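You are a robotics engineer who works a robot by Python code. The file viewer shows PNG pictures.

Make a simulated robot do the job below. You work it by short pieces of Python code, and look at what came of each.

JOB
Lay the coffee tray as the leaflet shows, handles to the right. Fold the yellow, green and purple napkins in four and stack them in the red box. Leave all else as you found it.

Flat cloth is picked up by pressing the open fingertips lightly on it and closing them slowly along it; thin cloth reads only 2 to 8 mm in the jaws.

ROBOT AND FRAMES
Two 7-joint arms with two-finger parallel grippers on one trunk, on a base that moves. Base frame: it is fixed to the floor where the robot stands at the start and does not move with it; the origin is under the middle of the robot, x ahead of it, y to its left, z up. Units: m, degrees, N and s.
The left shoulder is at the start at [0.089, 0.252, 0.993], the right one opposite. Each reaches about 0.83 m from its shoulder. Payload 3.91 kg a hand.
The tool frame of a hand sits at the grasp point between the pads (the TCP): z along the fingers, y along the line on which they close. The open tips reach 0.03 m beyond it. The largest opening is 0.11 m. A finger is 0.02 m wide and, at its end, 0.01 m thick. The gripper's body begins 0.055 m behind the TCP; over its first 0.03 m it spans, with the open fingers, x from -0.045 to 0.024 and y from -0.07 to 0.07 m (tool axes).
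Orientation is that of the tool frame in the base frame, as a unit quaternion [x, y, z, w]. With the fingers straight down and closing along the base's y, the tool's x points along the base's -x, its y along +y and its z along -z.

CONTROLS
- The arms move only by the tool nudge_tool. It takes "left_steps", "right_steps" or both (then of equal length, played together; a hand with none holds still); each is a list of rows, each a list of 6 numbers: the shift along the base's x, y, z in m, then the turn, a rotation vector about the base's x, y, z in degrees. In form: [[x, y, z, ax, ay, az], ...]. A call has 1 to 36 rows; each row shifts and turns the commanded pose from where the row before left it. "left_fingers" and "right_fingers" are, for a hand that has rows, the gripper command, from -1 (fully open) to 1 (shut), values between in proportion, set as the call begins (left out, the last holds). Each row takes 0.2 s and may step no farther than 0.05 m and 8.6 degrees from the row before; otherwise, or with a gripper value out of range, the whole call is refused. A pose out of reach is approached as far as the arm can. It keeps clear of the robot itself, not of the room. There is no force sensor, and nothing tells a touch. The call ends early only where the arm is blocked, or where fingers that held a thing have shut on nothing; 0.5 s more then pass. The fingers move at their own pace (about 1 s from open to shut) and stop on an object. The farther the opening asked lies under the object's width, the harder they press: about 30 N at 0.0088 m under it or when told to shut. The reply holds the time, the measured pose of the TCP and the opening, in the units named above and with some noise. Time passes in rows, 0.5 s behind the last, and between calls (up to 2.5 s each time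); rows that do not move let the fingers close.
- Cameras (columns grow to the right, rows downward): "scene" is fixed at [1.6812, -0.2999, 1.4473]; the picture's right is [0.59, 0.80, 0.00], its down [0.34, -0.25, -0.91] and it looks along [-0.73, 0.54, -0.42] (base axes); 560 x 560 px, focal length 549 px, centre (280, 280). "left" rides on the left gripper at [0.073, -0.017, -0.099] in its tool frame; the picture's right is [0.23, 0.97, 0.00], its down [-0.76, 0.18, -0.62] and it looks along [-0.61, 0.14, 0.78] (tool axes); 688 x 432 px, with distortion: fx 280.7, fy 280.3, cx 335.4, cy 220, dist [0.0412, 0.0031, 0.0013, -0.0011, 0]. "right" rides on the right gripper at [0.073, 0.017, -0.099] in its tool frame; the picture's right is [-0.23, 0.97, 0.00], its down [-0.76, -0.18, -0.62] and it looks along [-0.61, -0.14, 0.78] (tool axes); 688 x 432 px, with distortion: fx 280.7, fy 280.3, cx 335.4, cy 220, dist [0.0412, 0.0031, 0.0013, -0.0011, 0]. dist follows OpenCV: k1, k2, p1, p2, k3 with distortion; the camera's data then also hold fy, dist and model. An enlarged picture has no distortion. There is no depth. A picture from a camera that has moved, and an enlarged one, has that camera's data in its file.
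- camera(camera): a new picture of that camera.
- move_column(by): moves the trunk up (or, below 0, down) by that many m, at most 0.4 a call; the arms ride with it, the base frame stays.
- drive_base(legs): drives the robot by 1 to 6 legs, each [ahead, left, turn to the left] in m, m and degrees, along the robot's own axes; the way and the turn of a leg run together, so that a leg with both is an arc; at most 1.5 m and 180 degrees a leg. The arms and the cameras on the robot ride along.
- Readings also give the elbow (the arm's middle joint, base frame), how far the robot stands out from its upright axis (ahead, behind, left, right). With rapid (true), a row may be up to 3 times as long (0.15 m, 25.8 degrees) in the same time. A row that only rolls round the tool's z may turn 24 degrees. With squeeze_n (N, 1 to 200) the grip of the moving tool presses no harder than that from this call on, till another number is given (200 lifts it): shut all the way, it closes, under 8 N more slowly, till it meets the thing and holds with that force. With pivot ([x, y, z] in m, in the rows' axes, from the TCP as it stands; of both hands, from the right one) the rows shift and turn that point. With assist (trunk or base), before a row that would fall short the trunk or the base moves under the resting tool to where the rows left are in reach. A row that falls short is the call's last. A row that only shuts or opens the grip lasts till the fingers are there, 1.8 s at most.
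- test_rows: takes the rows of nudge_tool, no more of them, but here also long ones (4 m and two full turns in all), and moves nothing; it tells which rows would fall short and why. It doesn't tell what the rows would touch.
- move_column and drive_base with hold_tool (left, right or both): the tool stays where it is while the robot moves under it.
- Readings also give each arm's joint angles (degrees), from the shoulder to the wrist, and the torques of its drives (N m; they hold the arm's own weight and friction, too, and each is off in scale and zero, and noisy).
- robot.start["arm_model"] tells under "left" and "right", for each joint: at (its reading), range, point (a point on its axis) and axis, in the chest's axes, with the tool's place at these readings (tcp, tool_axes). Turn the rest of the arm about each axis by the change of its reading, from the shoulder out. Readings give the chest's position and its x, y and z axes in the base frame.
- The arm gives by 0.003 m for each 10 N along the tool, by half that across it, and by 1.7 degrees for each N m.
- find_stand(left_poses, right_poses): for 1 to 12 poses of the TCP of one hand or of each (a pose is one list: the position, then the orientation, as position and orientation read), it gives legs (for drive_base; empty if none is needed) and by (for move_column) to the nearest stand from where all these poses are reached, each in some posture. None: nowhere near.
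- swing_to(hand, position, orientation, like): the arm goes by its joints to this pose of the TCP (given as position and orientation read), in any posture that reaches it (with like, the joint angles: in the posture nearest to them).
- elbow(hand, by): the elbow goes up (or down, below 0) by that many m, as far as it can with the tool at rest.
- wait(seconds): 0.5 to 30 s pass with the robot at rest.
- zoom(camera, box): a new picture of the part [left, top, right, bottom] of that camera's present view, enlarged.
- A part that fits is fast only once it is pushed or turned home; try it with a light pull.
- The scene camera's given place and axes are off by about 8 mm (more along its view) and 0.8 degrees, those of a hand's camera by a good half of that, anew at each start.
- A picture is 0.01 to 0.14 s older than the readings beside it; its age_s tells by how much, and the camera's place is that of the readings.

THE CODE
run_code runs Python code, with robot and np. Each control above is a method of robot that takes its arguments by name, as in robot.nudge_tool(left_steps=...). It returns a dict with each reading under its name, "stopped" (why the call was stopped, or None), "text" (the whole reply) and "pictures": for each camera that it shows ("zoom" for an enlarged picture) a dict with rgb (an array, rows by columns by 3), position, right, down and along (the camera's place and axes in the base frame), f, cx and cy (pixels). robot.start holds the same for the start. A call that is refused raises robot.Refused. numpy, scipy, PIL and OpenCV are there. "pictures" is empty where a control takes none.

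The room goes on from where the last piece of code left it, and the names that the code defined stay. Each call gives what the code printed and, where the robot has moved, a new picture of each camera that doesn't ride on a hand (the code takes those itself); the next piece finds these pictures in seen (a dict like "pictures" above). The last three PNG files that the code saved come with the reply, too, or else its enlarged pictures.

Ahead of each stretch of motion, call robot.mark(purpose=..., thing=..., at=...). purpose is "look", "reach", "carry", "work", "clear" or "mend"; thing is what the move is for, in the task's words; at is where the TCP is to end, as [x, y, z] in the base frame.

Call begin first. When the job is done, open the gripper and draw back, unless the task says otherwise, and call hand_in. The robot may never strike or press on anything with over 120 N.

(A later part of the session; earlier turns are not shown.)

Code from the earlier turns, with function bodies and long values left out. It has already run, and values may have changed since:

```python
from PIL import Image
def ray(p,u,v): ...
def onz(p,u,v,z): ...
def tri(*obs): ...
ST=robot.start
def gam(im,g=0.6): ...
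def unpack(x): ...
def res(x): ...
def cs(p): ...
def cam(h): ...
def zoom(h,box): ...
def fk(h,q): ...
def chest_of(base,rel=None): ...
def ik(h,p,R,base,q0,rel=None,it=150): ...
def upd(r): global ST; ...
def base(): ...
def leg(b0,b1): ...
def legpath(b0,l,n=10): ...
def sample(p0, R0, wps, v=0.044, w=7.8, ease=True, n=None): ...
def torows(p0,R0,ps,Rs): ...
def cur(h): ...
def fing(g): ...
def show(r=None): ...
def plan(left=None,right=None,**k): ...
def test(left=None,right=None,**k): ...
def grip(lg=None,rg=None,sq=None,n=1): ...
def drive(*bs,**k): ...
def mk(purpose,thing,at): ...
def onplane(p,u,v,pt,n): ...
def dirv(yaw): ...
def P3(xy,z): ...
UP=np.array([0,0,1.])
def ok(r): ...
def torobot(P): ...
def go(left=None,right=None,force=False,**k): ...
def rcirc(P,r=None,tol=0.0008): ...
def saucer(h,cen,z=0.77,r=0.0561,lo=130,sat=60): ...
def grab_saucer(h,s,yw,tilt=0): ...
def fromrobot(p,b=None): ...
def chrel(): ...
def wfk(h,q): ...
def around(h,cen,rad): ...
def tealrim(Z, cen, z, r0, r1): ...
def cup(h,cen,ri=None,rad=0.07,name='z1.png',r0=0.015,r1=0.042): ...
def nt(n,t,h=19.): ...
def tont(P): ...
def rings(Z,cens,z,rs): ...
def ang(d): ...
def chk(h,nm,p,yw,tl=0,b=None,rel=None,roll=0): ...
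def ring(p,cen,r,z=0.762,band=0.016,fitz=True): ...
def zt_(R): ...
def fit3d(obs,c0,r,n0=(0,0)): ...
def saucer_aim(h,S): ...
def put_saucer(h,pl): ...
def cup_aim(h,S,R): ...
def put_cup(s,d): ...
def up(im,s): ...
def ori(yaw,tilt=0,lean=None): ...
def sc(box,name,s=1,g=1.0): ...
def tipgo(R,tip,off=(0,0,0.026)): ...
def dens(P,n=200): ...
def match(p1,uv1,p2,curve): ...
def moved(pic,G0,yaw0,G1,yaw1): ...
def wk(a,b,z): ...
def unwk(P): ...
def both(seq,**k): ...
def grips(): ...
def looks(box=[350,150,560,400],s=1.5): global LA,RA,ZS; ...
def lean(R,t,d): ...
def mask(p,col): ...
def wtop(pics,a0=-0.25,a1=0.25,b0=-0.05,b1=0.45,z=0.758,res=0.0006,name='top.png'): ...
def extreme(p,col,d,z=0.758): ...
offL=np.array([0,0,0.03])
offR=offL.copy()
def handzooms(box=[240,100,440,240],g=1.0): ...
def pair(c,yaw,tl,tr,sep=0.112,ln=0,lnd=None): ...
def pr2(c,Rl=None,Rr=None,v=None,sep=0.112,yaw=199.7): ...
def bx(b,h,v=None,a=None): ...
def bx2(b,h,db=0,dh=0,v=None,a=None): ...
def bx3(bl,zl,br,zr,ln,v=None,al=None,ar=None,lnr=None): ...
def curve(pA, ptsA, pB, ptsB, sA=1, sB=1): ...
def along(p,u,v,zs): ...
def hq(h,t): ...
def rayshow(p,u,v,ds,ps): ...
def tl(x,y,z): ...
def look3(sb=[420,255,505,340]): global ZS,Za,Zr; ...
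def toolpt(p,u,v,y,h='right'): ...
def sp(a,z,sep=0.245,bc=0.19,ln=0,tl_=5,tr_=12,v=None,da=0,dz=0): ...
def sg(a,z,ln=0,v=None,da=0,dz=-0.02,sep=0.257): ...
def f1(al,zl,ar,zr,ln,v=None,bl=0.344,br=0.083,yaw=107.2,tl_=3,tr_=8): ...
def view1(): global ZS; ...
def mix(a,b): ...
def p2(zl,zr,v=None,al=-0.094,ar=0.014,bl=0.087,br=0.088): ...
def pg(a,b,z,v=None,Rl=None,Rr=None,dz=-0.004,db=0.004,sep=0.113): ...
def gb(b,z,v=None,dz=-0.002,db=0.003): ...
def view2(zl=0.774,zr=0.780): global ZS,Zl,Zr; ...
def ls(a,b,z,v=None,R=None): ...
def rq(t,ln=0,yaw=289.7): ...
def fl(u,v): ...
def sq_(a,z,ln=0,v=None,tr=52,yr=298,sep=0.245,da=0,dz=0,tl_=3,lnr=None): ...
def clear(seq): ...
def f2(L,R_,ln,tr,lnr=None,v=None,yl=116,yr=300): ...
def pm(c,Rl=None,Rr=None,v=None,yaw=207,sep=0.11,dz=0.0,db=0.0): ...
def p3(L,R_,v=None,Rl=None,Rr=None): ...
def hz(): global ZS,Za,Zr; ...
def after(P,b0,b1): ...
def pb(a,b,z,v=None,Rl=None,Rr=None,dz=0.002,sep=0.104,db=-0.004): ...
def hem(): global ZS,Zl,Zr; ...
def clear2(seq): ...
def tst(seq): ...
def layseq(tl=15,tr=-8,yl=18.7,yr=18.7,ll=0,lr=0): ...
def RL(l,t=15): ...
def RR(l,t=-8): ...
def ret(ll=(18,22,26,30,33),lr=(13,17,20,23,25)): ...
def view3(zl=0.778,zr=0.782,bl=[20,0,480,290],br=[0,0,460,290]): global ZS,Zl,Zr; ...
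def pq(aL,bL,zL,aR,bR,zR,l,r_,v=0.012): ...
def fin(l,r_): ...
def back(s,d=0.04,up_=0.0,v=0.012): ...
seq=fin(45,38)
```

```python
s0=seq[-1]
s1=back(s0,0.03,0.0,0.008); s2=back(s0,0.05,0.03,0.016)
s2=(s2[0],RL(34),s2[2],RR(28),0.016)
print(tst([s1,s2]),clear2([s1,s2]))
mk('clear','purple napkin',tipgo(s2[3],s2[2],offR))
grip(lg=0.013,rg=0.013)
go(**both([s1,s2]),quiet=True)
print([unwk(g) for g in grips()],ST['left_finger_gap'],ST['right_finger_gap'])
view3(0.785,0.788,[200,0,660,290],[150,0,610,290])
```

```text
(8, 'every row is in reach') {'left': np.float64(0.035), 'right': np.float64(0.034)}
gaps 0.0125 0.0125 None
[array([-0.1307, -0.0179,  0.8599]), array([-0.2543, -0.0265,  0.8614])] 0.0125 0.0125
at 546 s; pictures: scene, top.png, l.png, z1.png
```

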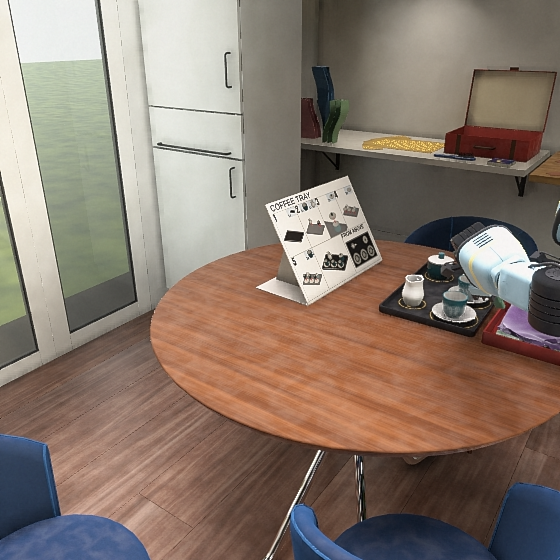

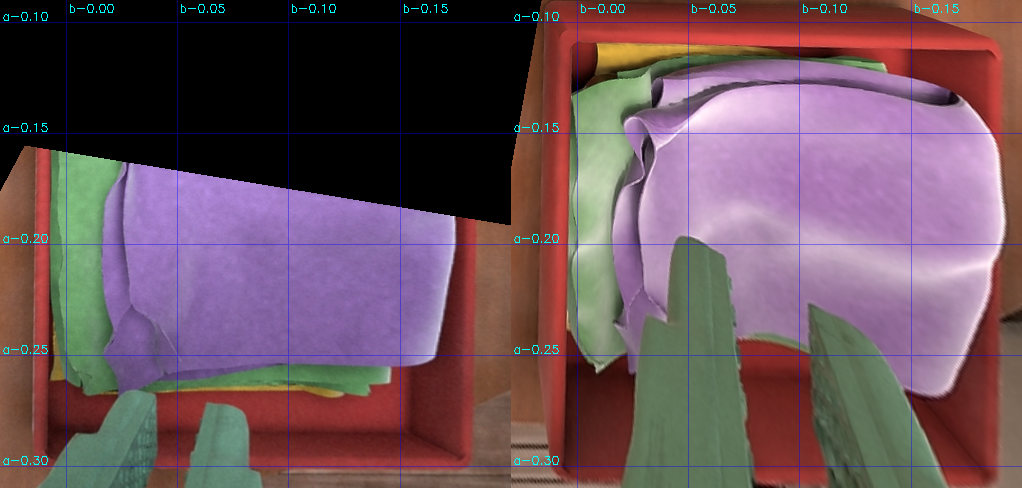

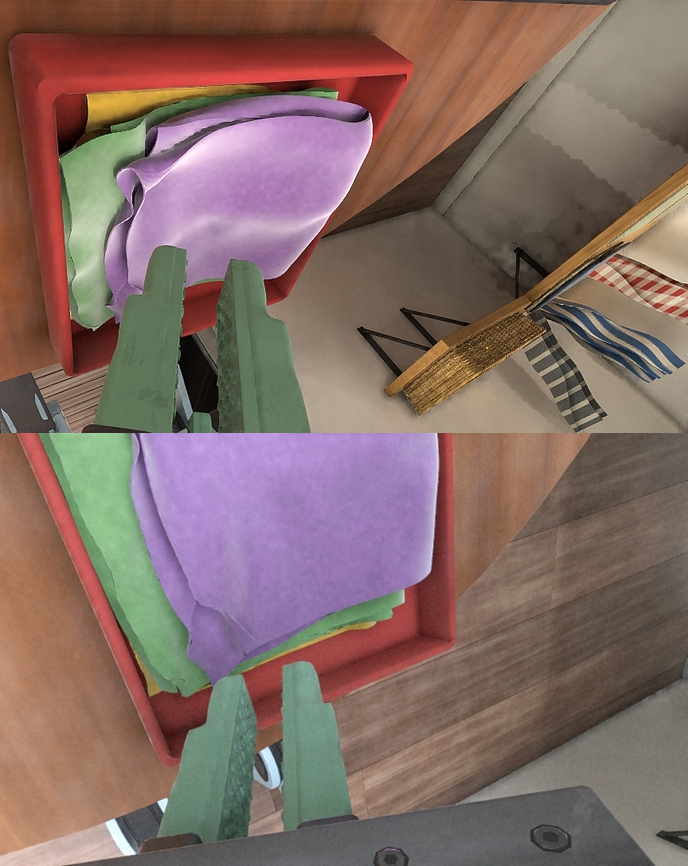

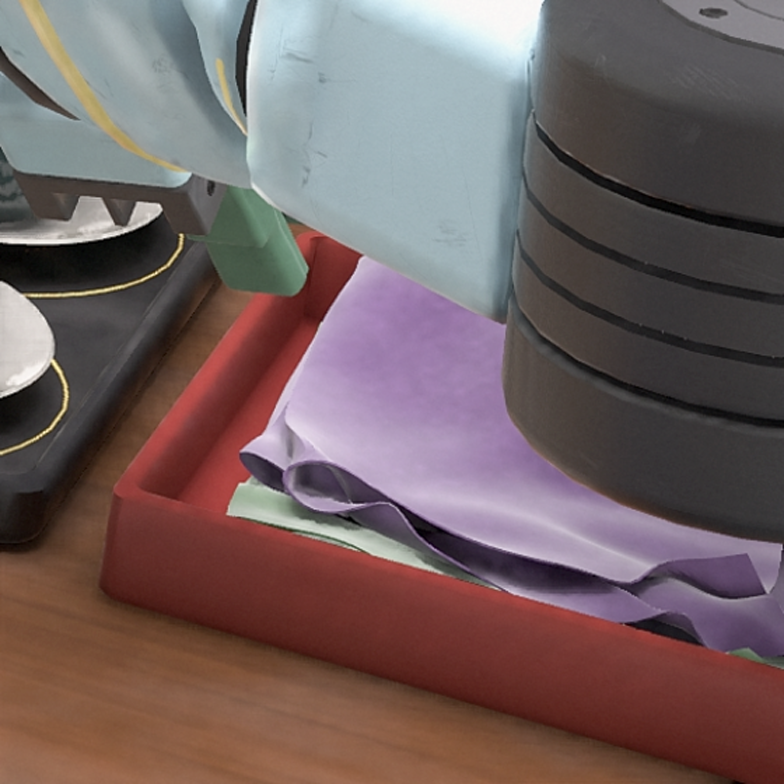

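```python
Zr2=zoom('right',[220,60,380,190]); Image.fromarray(up(gam(Zr2['rgb'],.8),1.4)).save('a.png')
Zl2=zoom('left',[230,70,370,230]); Image.fromarray(up(gam(Zl2['rgb'],1.0),1.4)).save('b.png')
ZS=sc([515,315,560,360],'z1.png',1.4,0.8)
```

```text
at 546 s; pictures: a.png, b.png, z1.png
```

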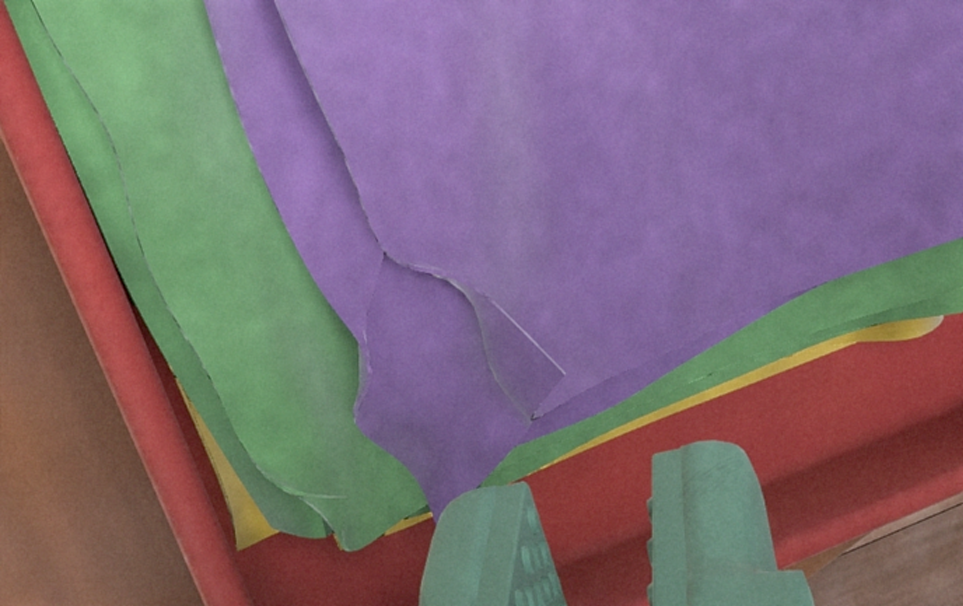

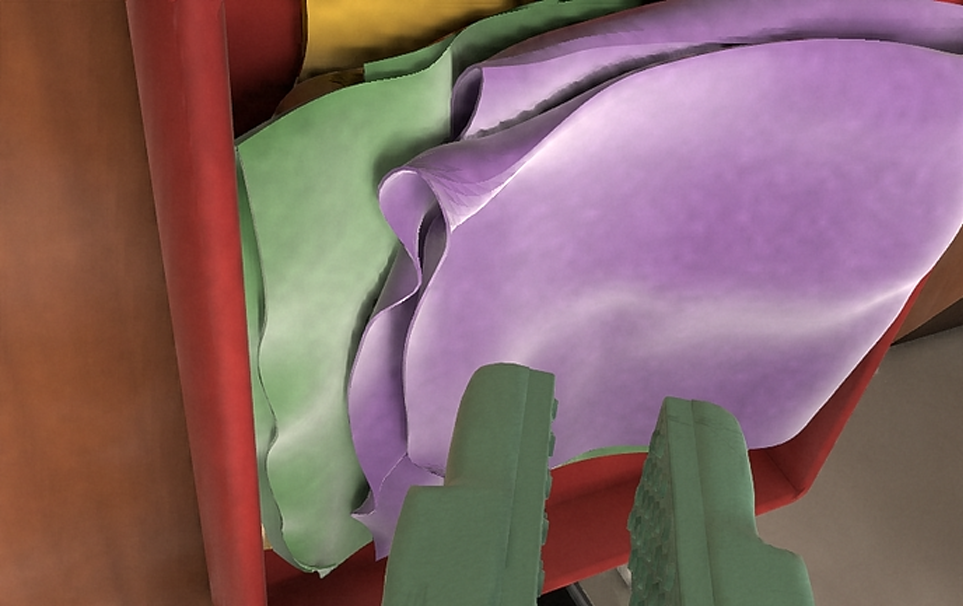

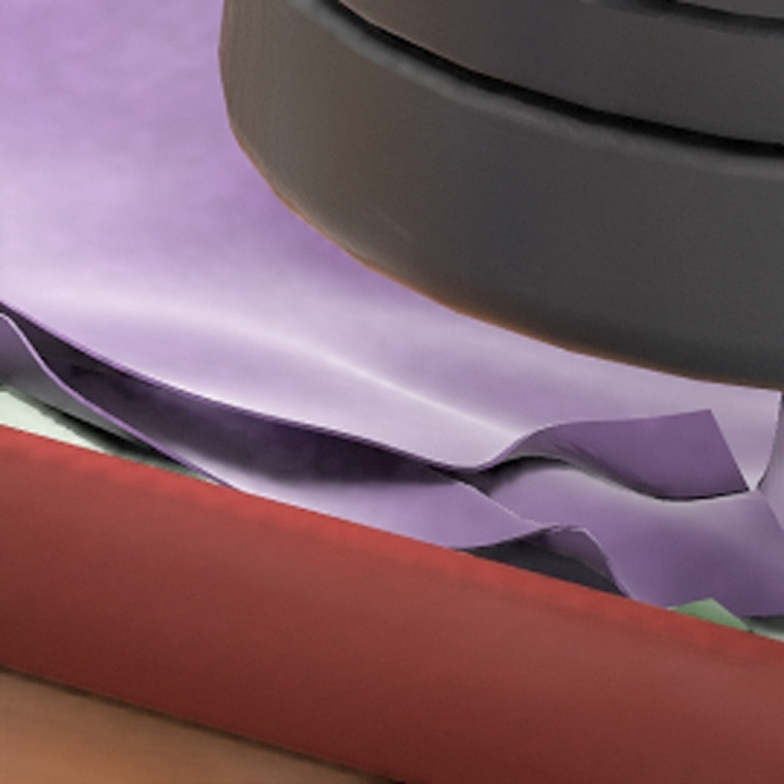

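```python
def tri2(uvr,uvs):
    o,d=ray(Zr2,uvr[0]/1.4,uvr[1]/1.4); os_,ds=ray(ZS,uvs[0]/1.4,uvs[1]/1.4)
    X,e=tri((Zr2,uvr[0]/1.4,uvr[1]/1.4),(ZS,uvs[0]/1.4,uvs[1]/1.4)); return unwk(X),np.round(e,4)
print('tip',tri2((565,372),(710,410)))
print('base',tri2((535,418),(752,490)))
print('crest',tri2((448,278),(555,425)))
print('kink',tri2((385,255),(485,467)))
print('T crest',tri2((357,412),(580,527)))
for nm,uv in [('tip',(565,372)),('base',(535,418)),('crest',(448,278)),('kink',(385,255)),('Tcorner',(438,520)),('Tcrest',(357,412))]:
    print(nm,unwk(onz(Zr2,uv[0]/1.4,uv[1]/1.4,0.78)),unwk(onz(Zr2,uv[0]/1.4,uv[1]/1.4,0.79)))
X,e=tri((Zr2,385/1.4,255/1.4),(Zl2,408/1.4,455/1.4)); print('kink LR',unwk(X),e)
X,e=tri((Zr2,357/1.4,412/1.4),(Zl2,353/1.4,514/1.4)); print('Tcrest LR',unwk(X),e)
X,e=tri((Zr2,348/1.4,549/1.4),(Zl2,322/1.4,576/1.4)); print('green corner LR',unwk(X),e)
```

```text
tip (array([-0.2495, -0.0495,  0.7926]), array([0.0024, 0.0024]))
base (array([-0.2569, -0.0449,  0.785 ]), array([0.0024, 0.0024]))
crest (array([-0.2318, -0.0366,  0.7906]), array([0.0013, 0.0013]))
kink (array([-0.226 , -0.0295,  0.7856]), array([0.002, 0.002]))
T crest (array([-0.2427, -0.0161,  0.7889]), array([0.005, 0.005]))
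tip [-0.2551 -0.0546  0.78  ] [-0.2526 -0.0512  0.79  ]
base [-0.2607 -0.0472  0.78  ] [-0.2578 -0.0442  0.79  ]
crest [-0.2348 -0.0398  0.78  ] [-0.2332 -0.0371  0.79  ]
kink [-0.2287 -0.0312  0.78  ] [-0.2274 -0.0289  0.79  ]
Tcorner [-0.2711 -0.0257  0.78  ] [-0.2678 -0.0237  0.79  ]
Tcrest [-0.2497 -0.0188  0.78  ] [-0.2474 -0.0171  0.79  ]
kink LR [-0.2287 -0.0326  0.7783] [0.0010442890975143463, 0.001044289097514243]
Tcrest LR [-0.2508 -0.0206  0.7747] [0.0008319421778326961, 0.0008319421778327805]
green corner LR [-0.2712 -0.0112  0.7765] [0.0009947146575579845, 0.0009947146575579244]
at 546 s; pictures: none, as the robot has not moved
```

```python
Rs_=RR(20,-6)
def rs(a,b,z,v,R=None): 
    R=Rs_ if R is None else R
    return (tipgo(R,wk(a,b,z),offR),R,v)
wr=[rs(-0.245,-0.064,0.825,0.02),rs(-0.243,-0.074,0.795,0.012),rs(-0.244,-0.068,0.7868,0.006),rs(-0.248,-0.050,0.7860,0.005),rs(-0.252,-0.034,0.7855,0.005)]
wl=[(tipgo(RL(22),wk(-0.125,0.01,0.93),offL),RL(22),0.02),(tipgo(RL(10),wk(-0.125,0.05,1.0),offL),RL(10),0.02)]
out,end,n=plan(left=wl,right=wr); print(n,robot.test_rows(**out)['text'])
out,end,n=plan(right=wr); print(n,robot.test_rows(**out)['text'])
```

```text
16 every row is in reach
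16 every row is in reach
at 546 s; pictures: scene
```

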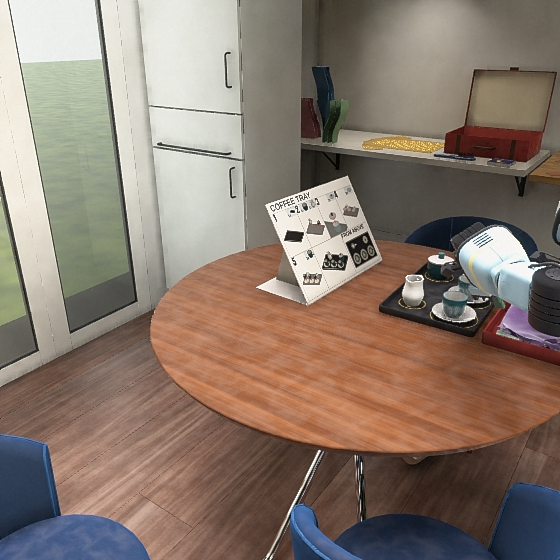

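```python
mk('work','smooth the purple napkin\'s curled corner',wr[-1][0])
go(left=wl,right=wr,rg=0.0,quiet=True)
print([unwk(g) for g in grips()],ST['left_finger_gap'],ST['right_finger_gap'])
Zr2=zoom('right',[180,40,480,240]); Image.fromarray(up(gam(Zr2['rgb'],.8),1.2)).save('a.png')
Zl2=zoom('left',[280,0,600,220]); Image.fromarray(up(gam(Zl2['rgb'],1.0),1.2)).save('b.png')
ZS=sc([490,290,560,360],'z1.png',1.4,0.8)
```

```text
[array([-0.1241,  0.0502,  0.9997]), array([-0.2512, -0.0337,  0.7849])] 0.0125 0.0
at 550 s; pictures: scene, a.png, b.png, z1.png
```

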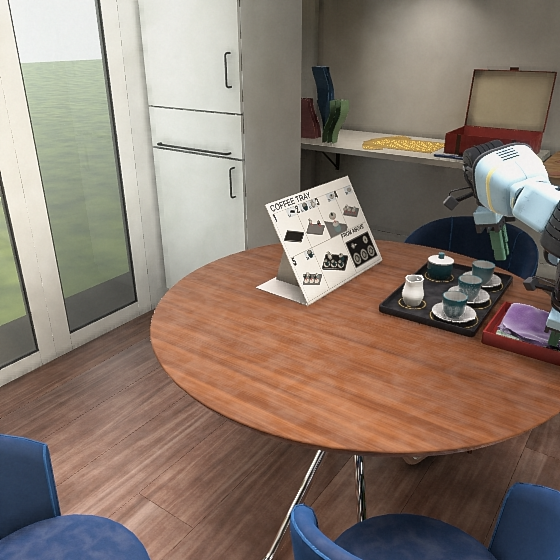

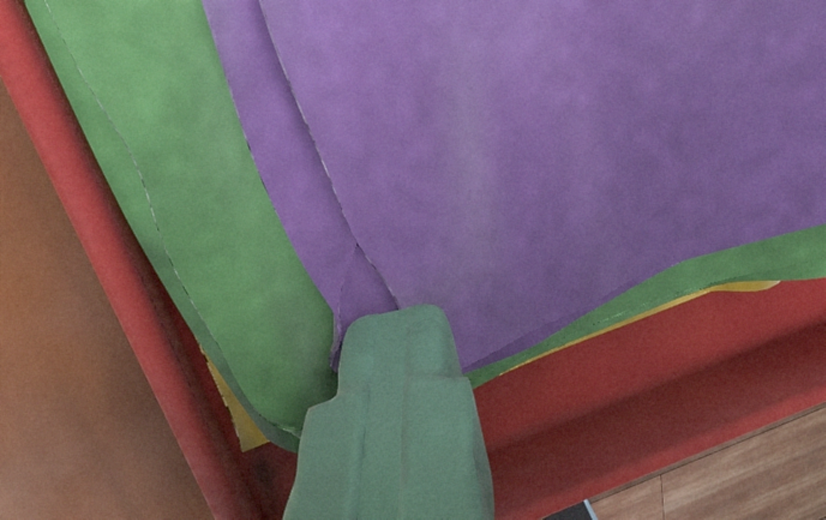

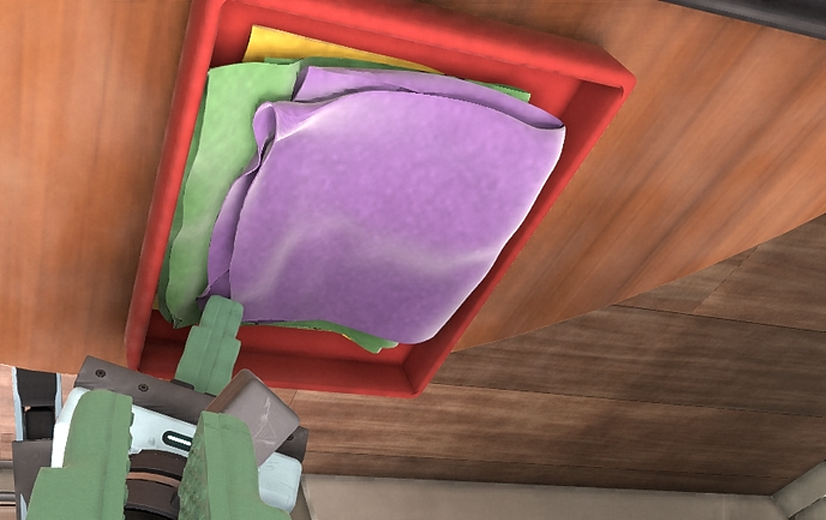

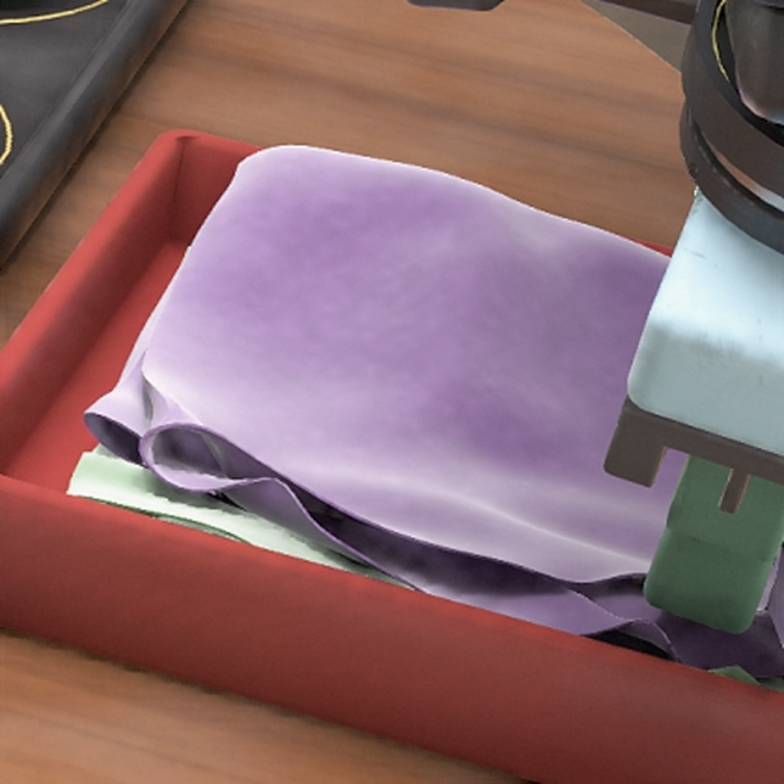

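```python
wr=[rs(-0.254,-0.028,0.815,0.012),rs(-0.255,-0.06,0.91,0.035,RR(10,-12)),rs(-0.25,-0.12,1.0,0.04,RR(0,-20))]
out,end,n=plan(right=wr); print(n,robot.test_rows(**out)['text'])
mk('clear','purple napkin',wr[-1][0])
go(right=wr[:1],quiet=True,ease=False)
go(left=[cur('left')],right=wr[1:],lg=0.11,rg=0.11,quiet=True)
print([unwk(g) for g in grips()],ST['left_finger_gap'],ST['right_finger_gap'])
view3(0.785,0.788,[270,0,600,210],[130,0,500,230])
```

```text
10 every row is in reach
[array([-0.1239,  0.0505,  0.9995]), array([-0.2492, -0.1194,  0.9996])] 0.1099 0.1101
at 553 s; pictures: scene, top.png, l.png, z1.png
```

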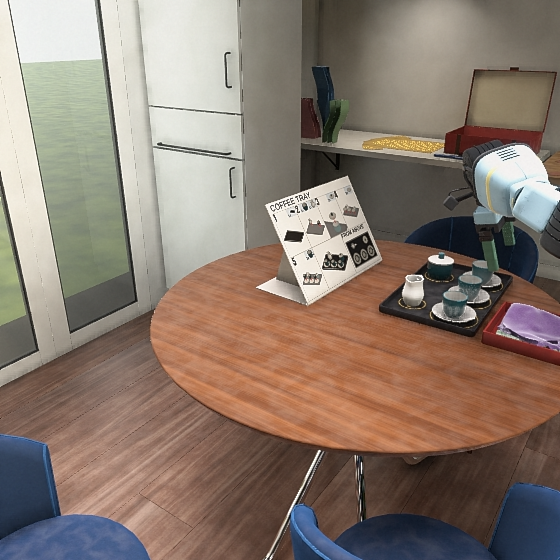

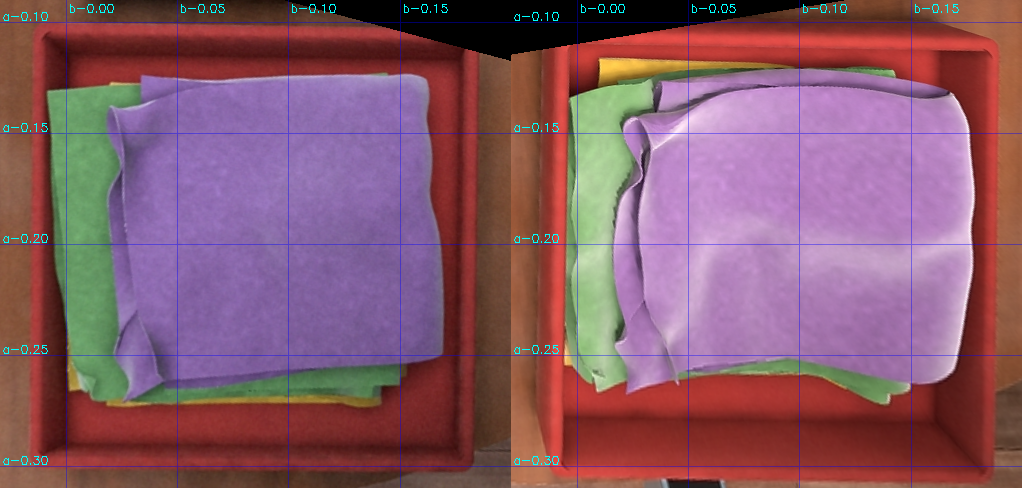

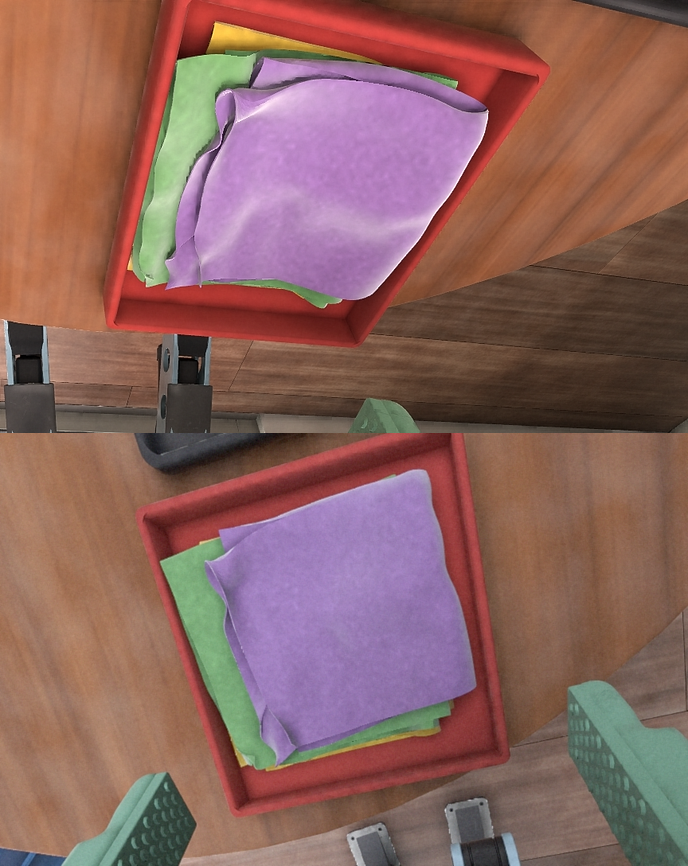

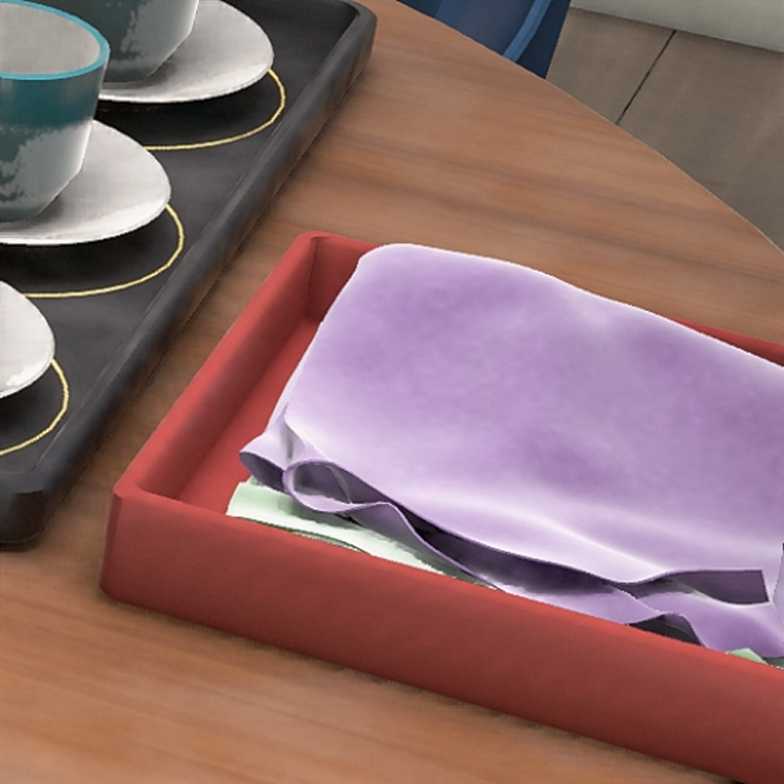

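```python
sc([370,235,520,345],'a.png',1.6,0.8)
sc([260,170,390,310],'b.png',1.6,1.0)
S0=robot.start['pictures']['scene']['rgb']; S1=cam('scene')['rgb']
Image.fromarray(up(np.hstack([S0,S1]),1.3)).save('z1.png')
```

```text
at 553 s; pictures: a.png, b.png, z1.png
```

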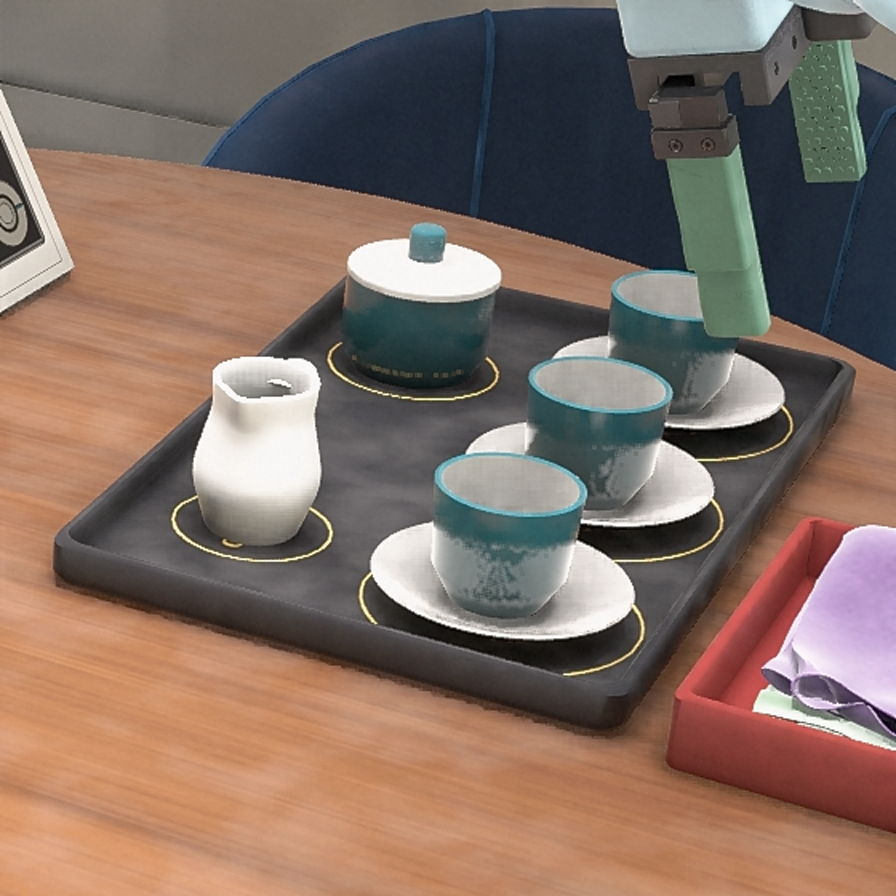

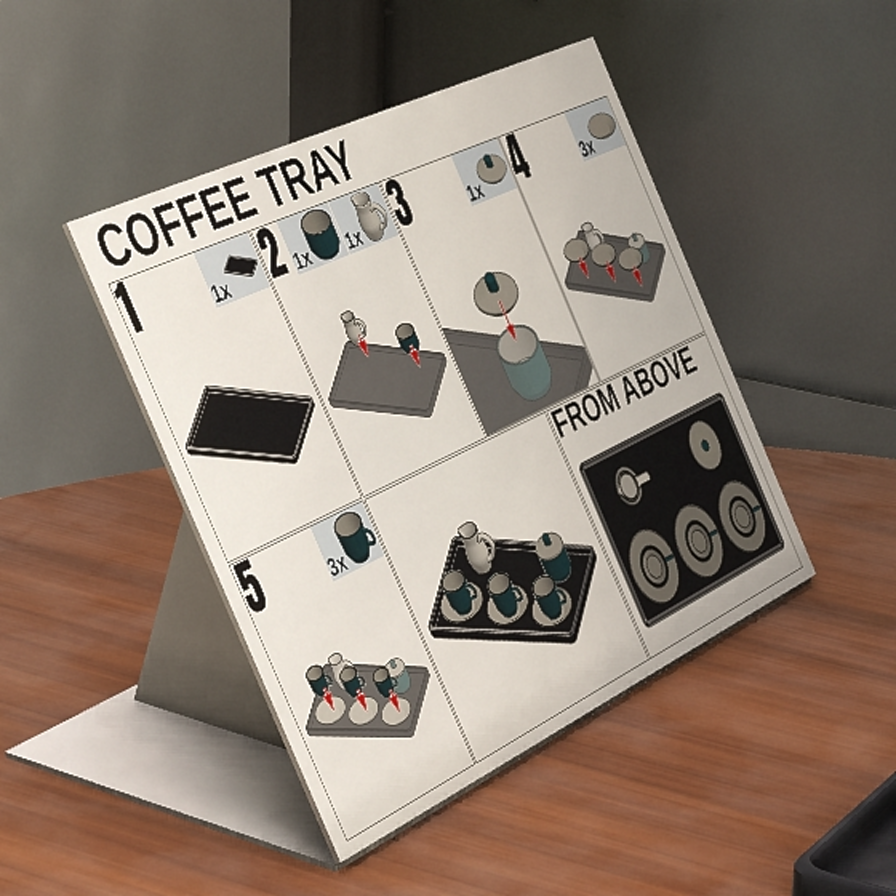

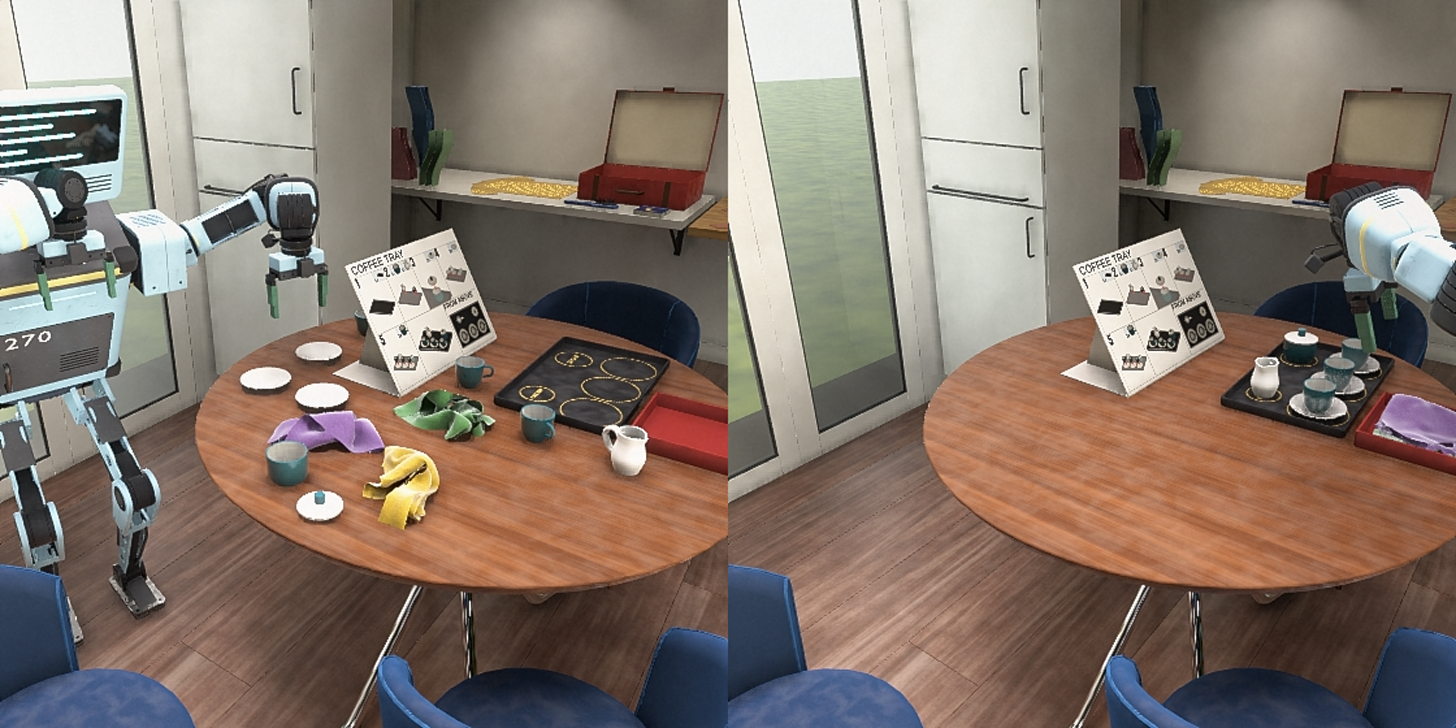

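Request:
hand_in()

```text
Handed in.
```

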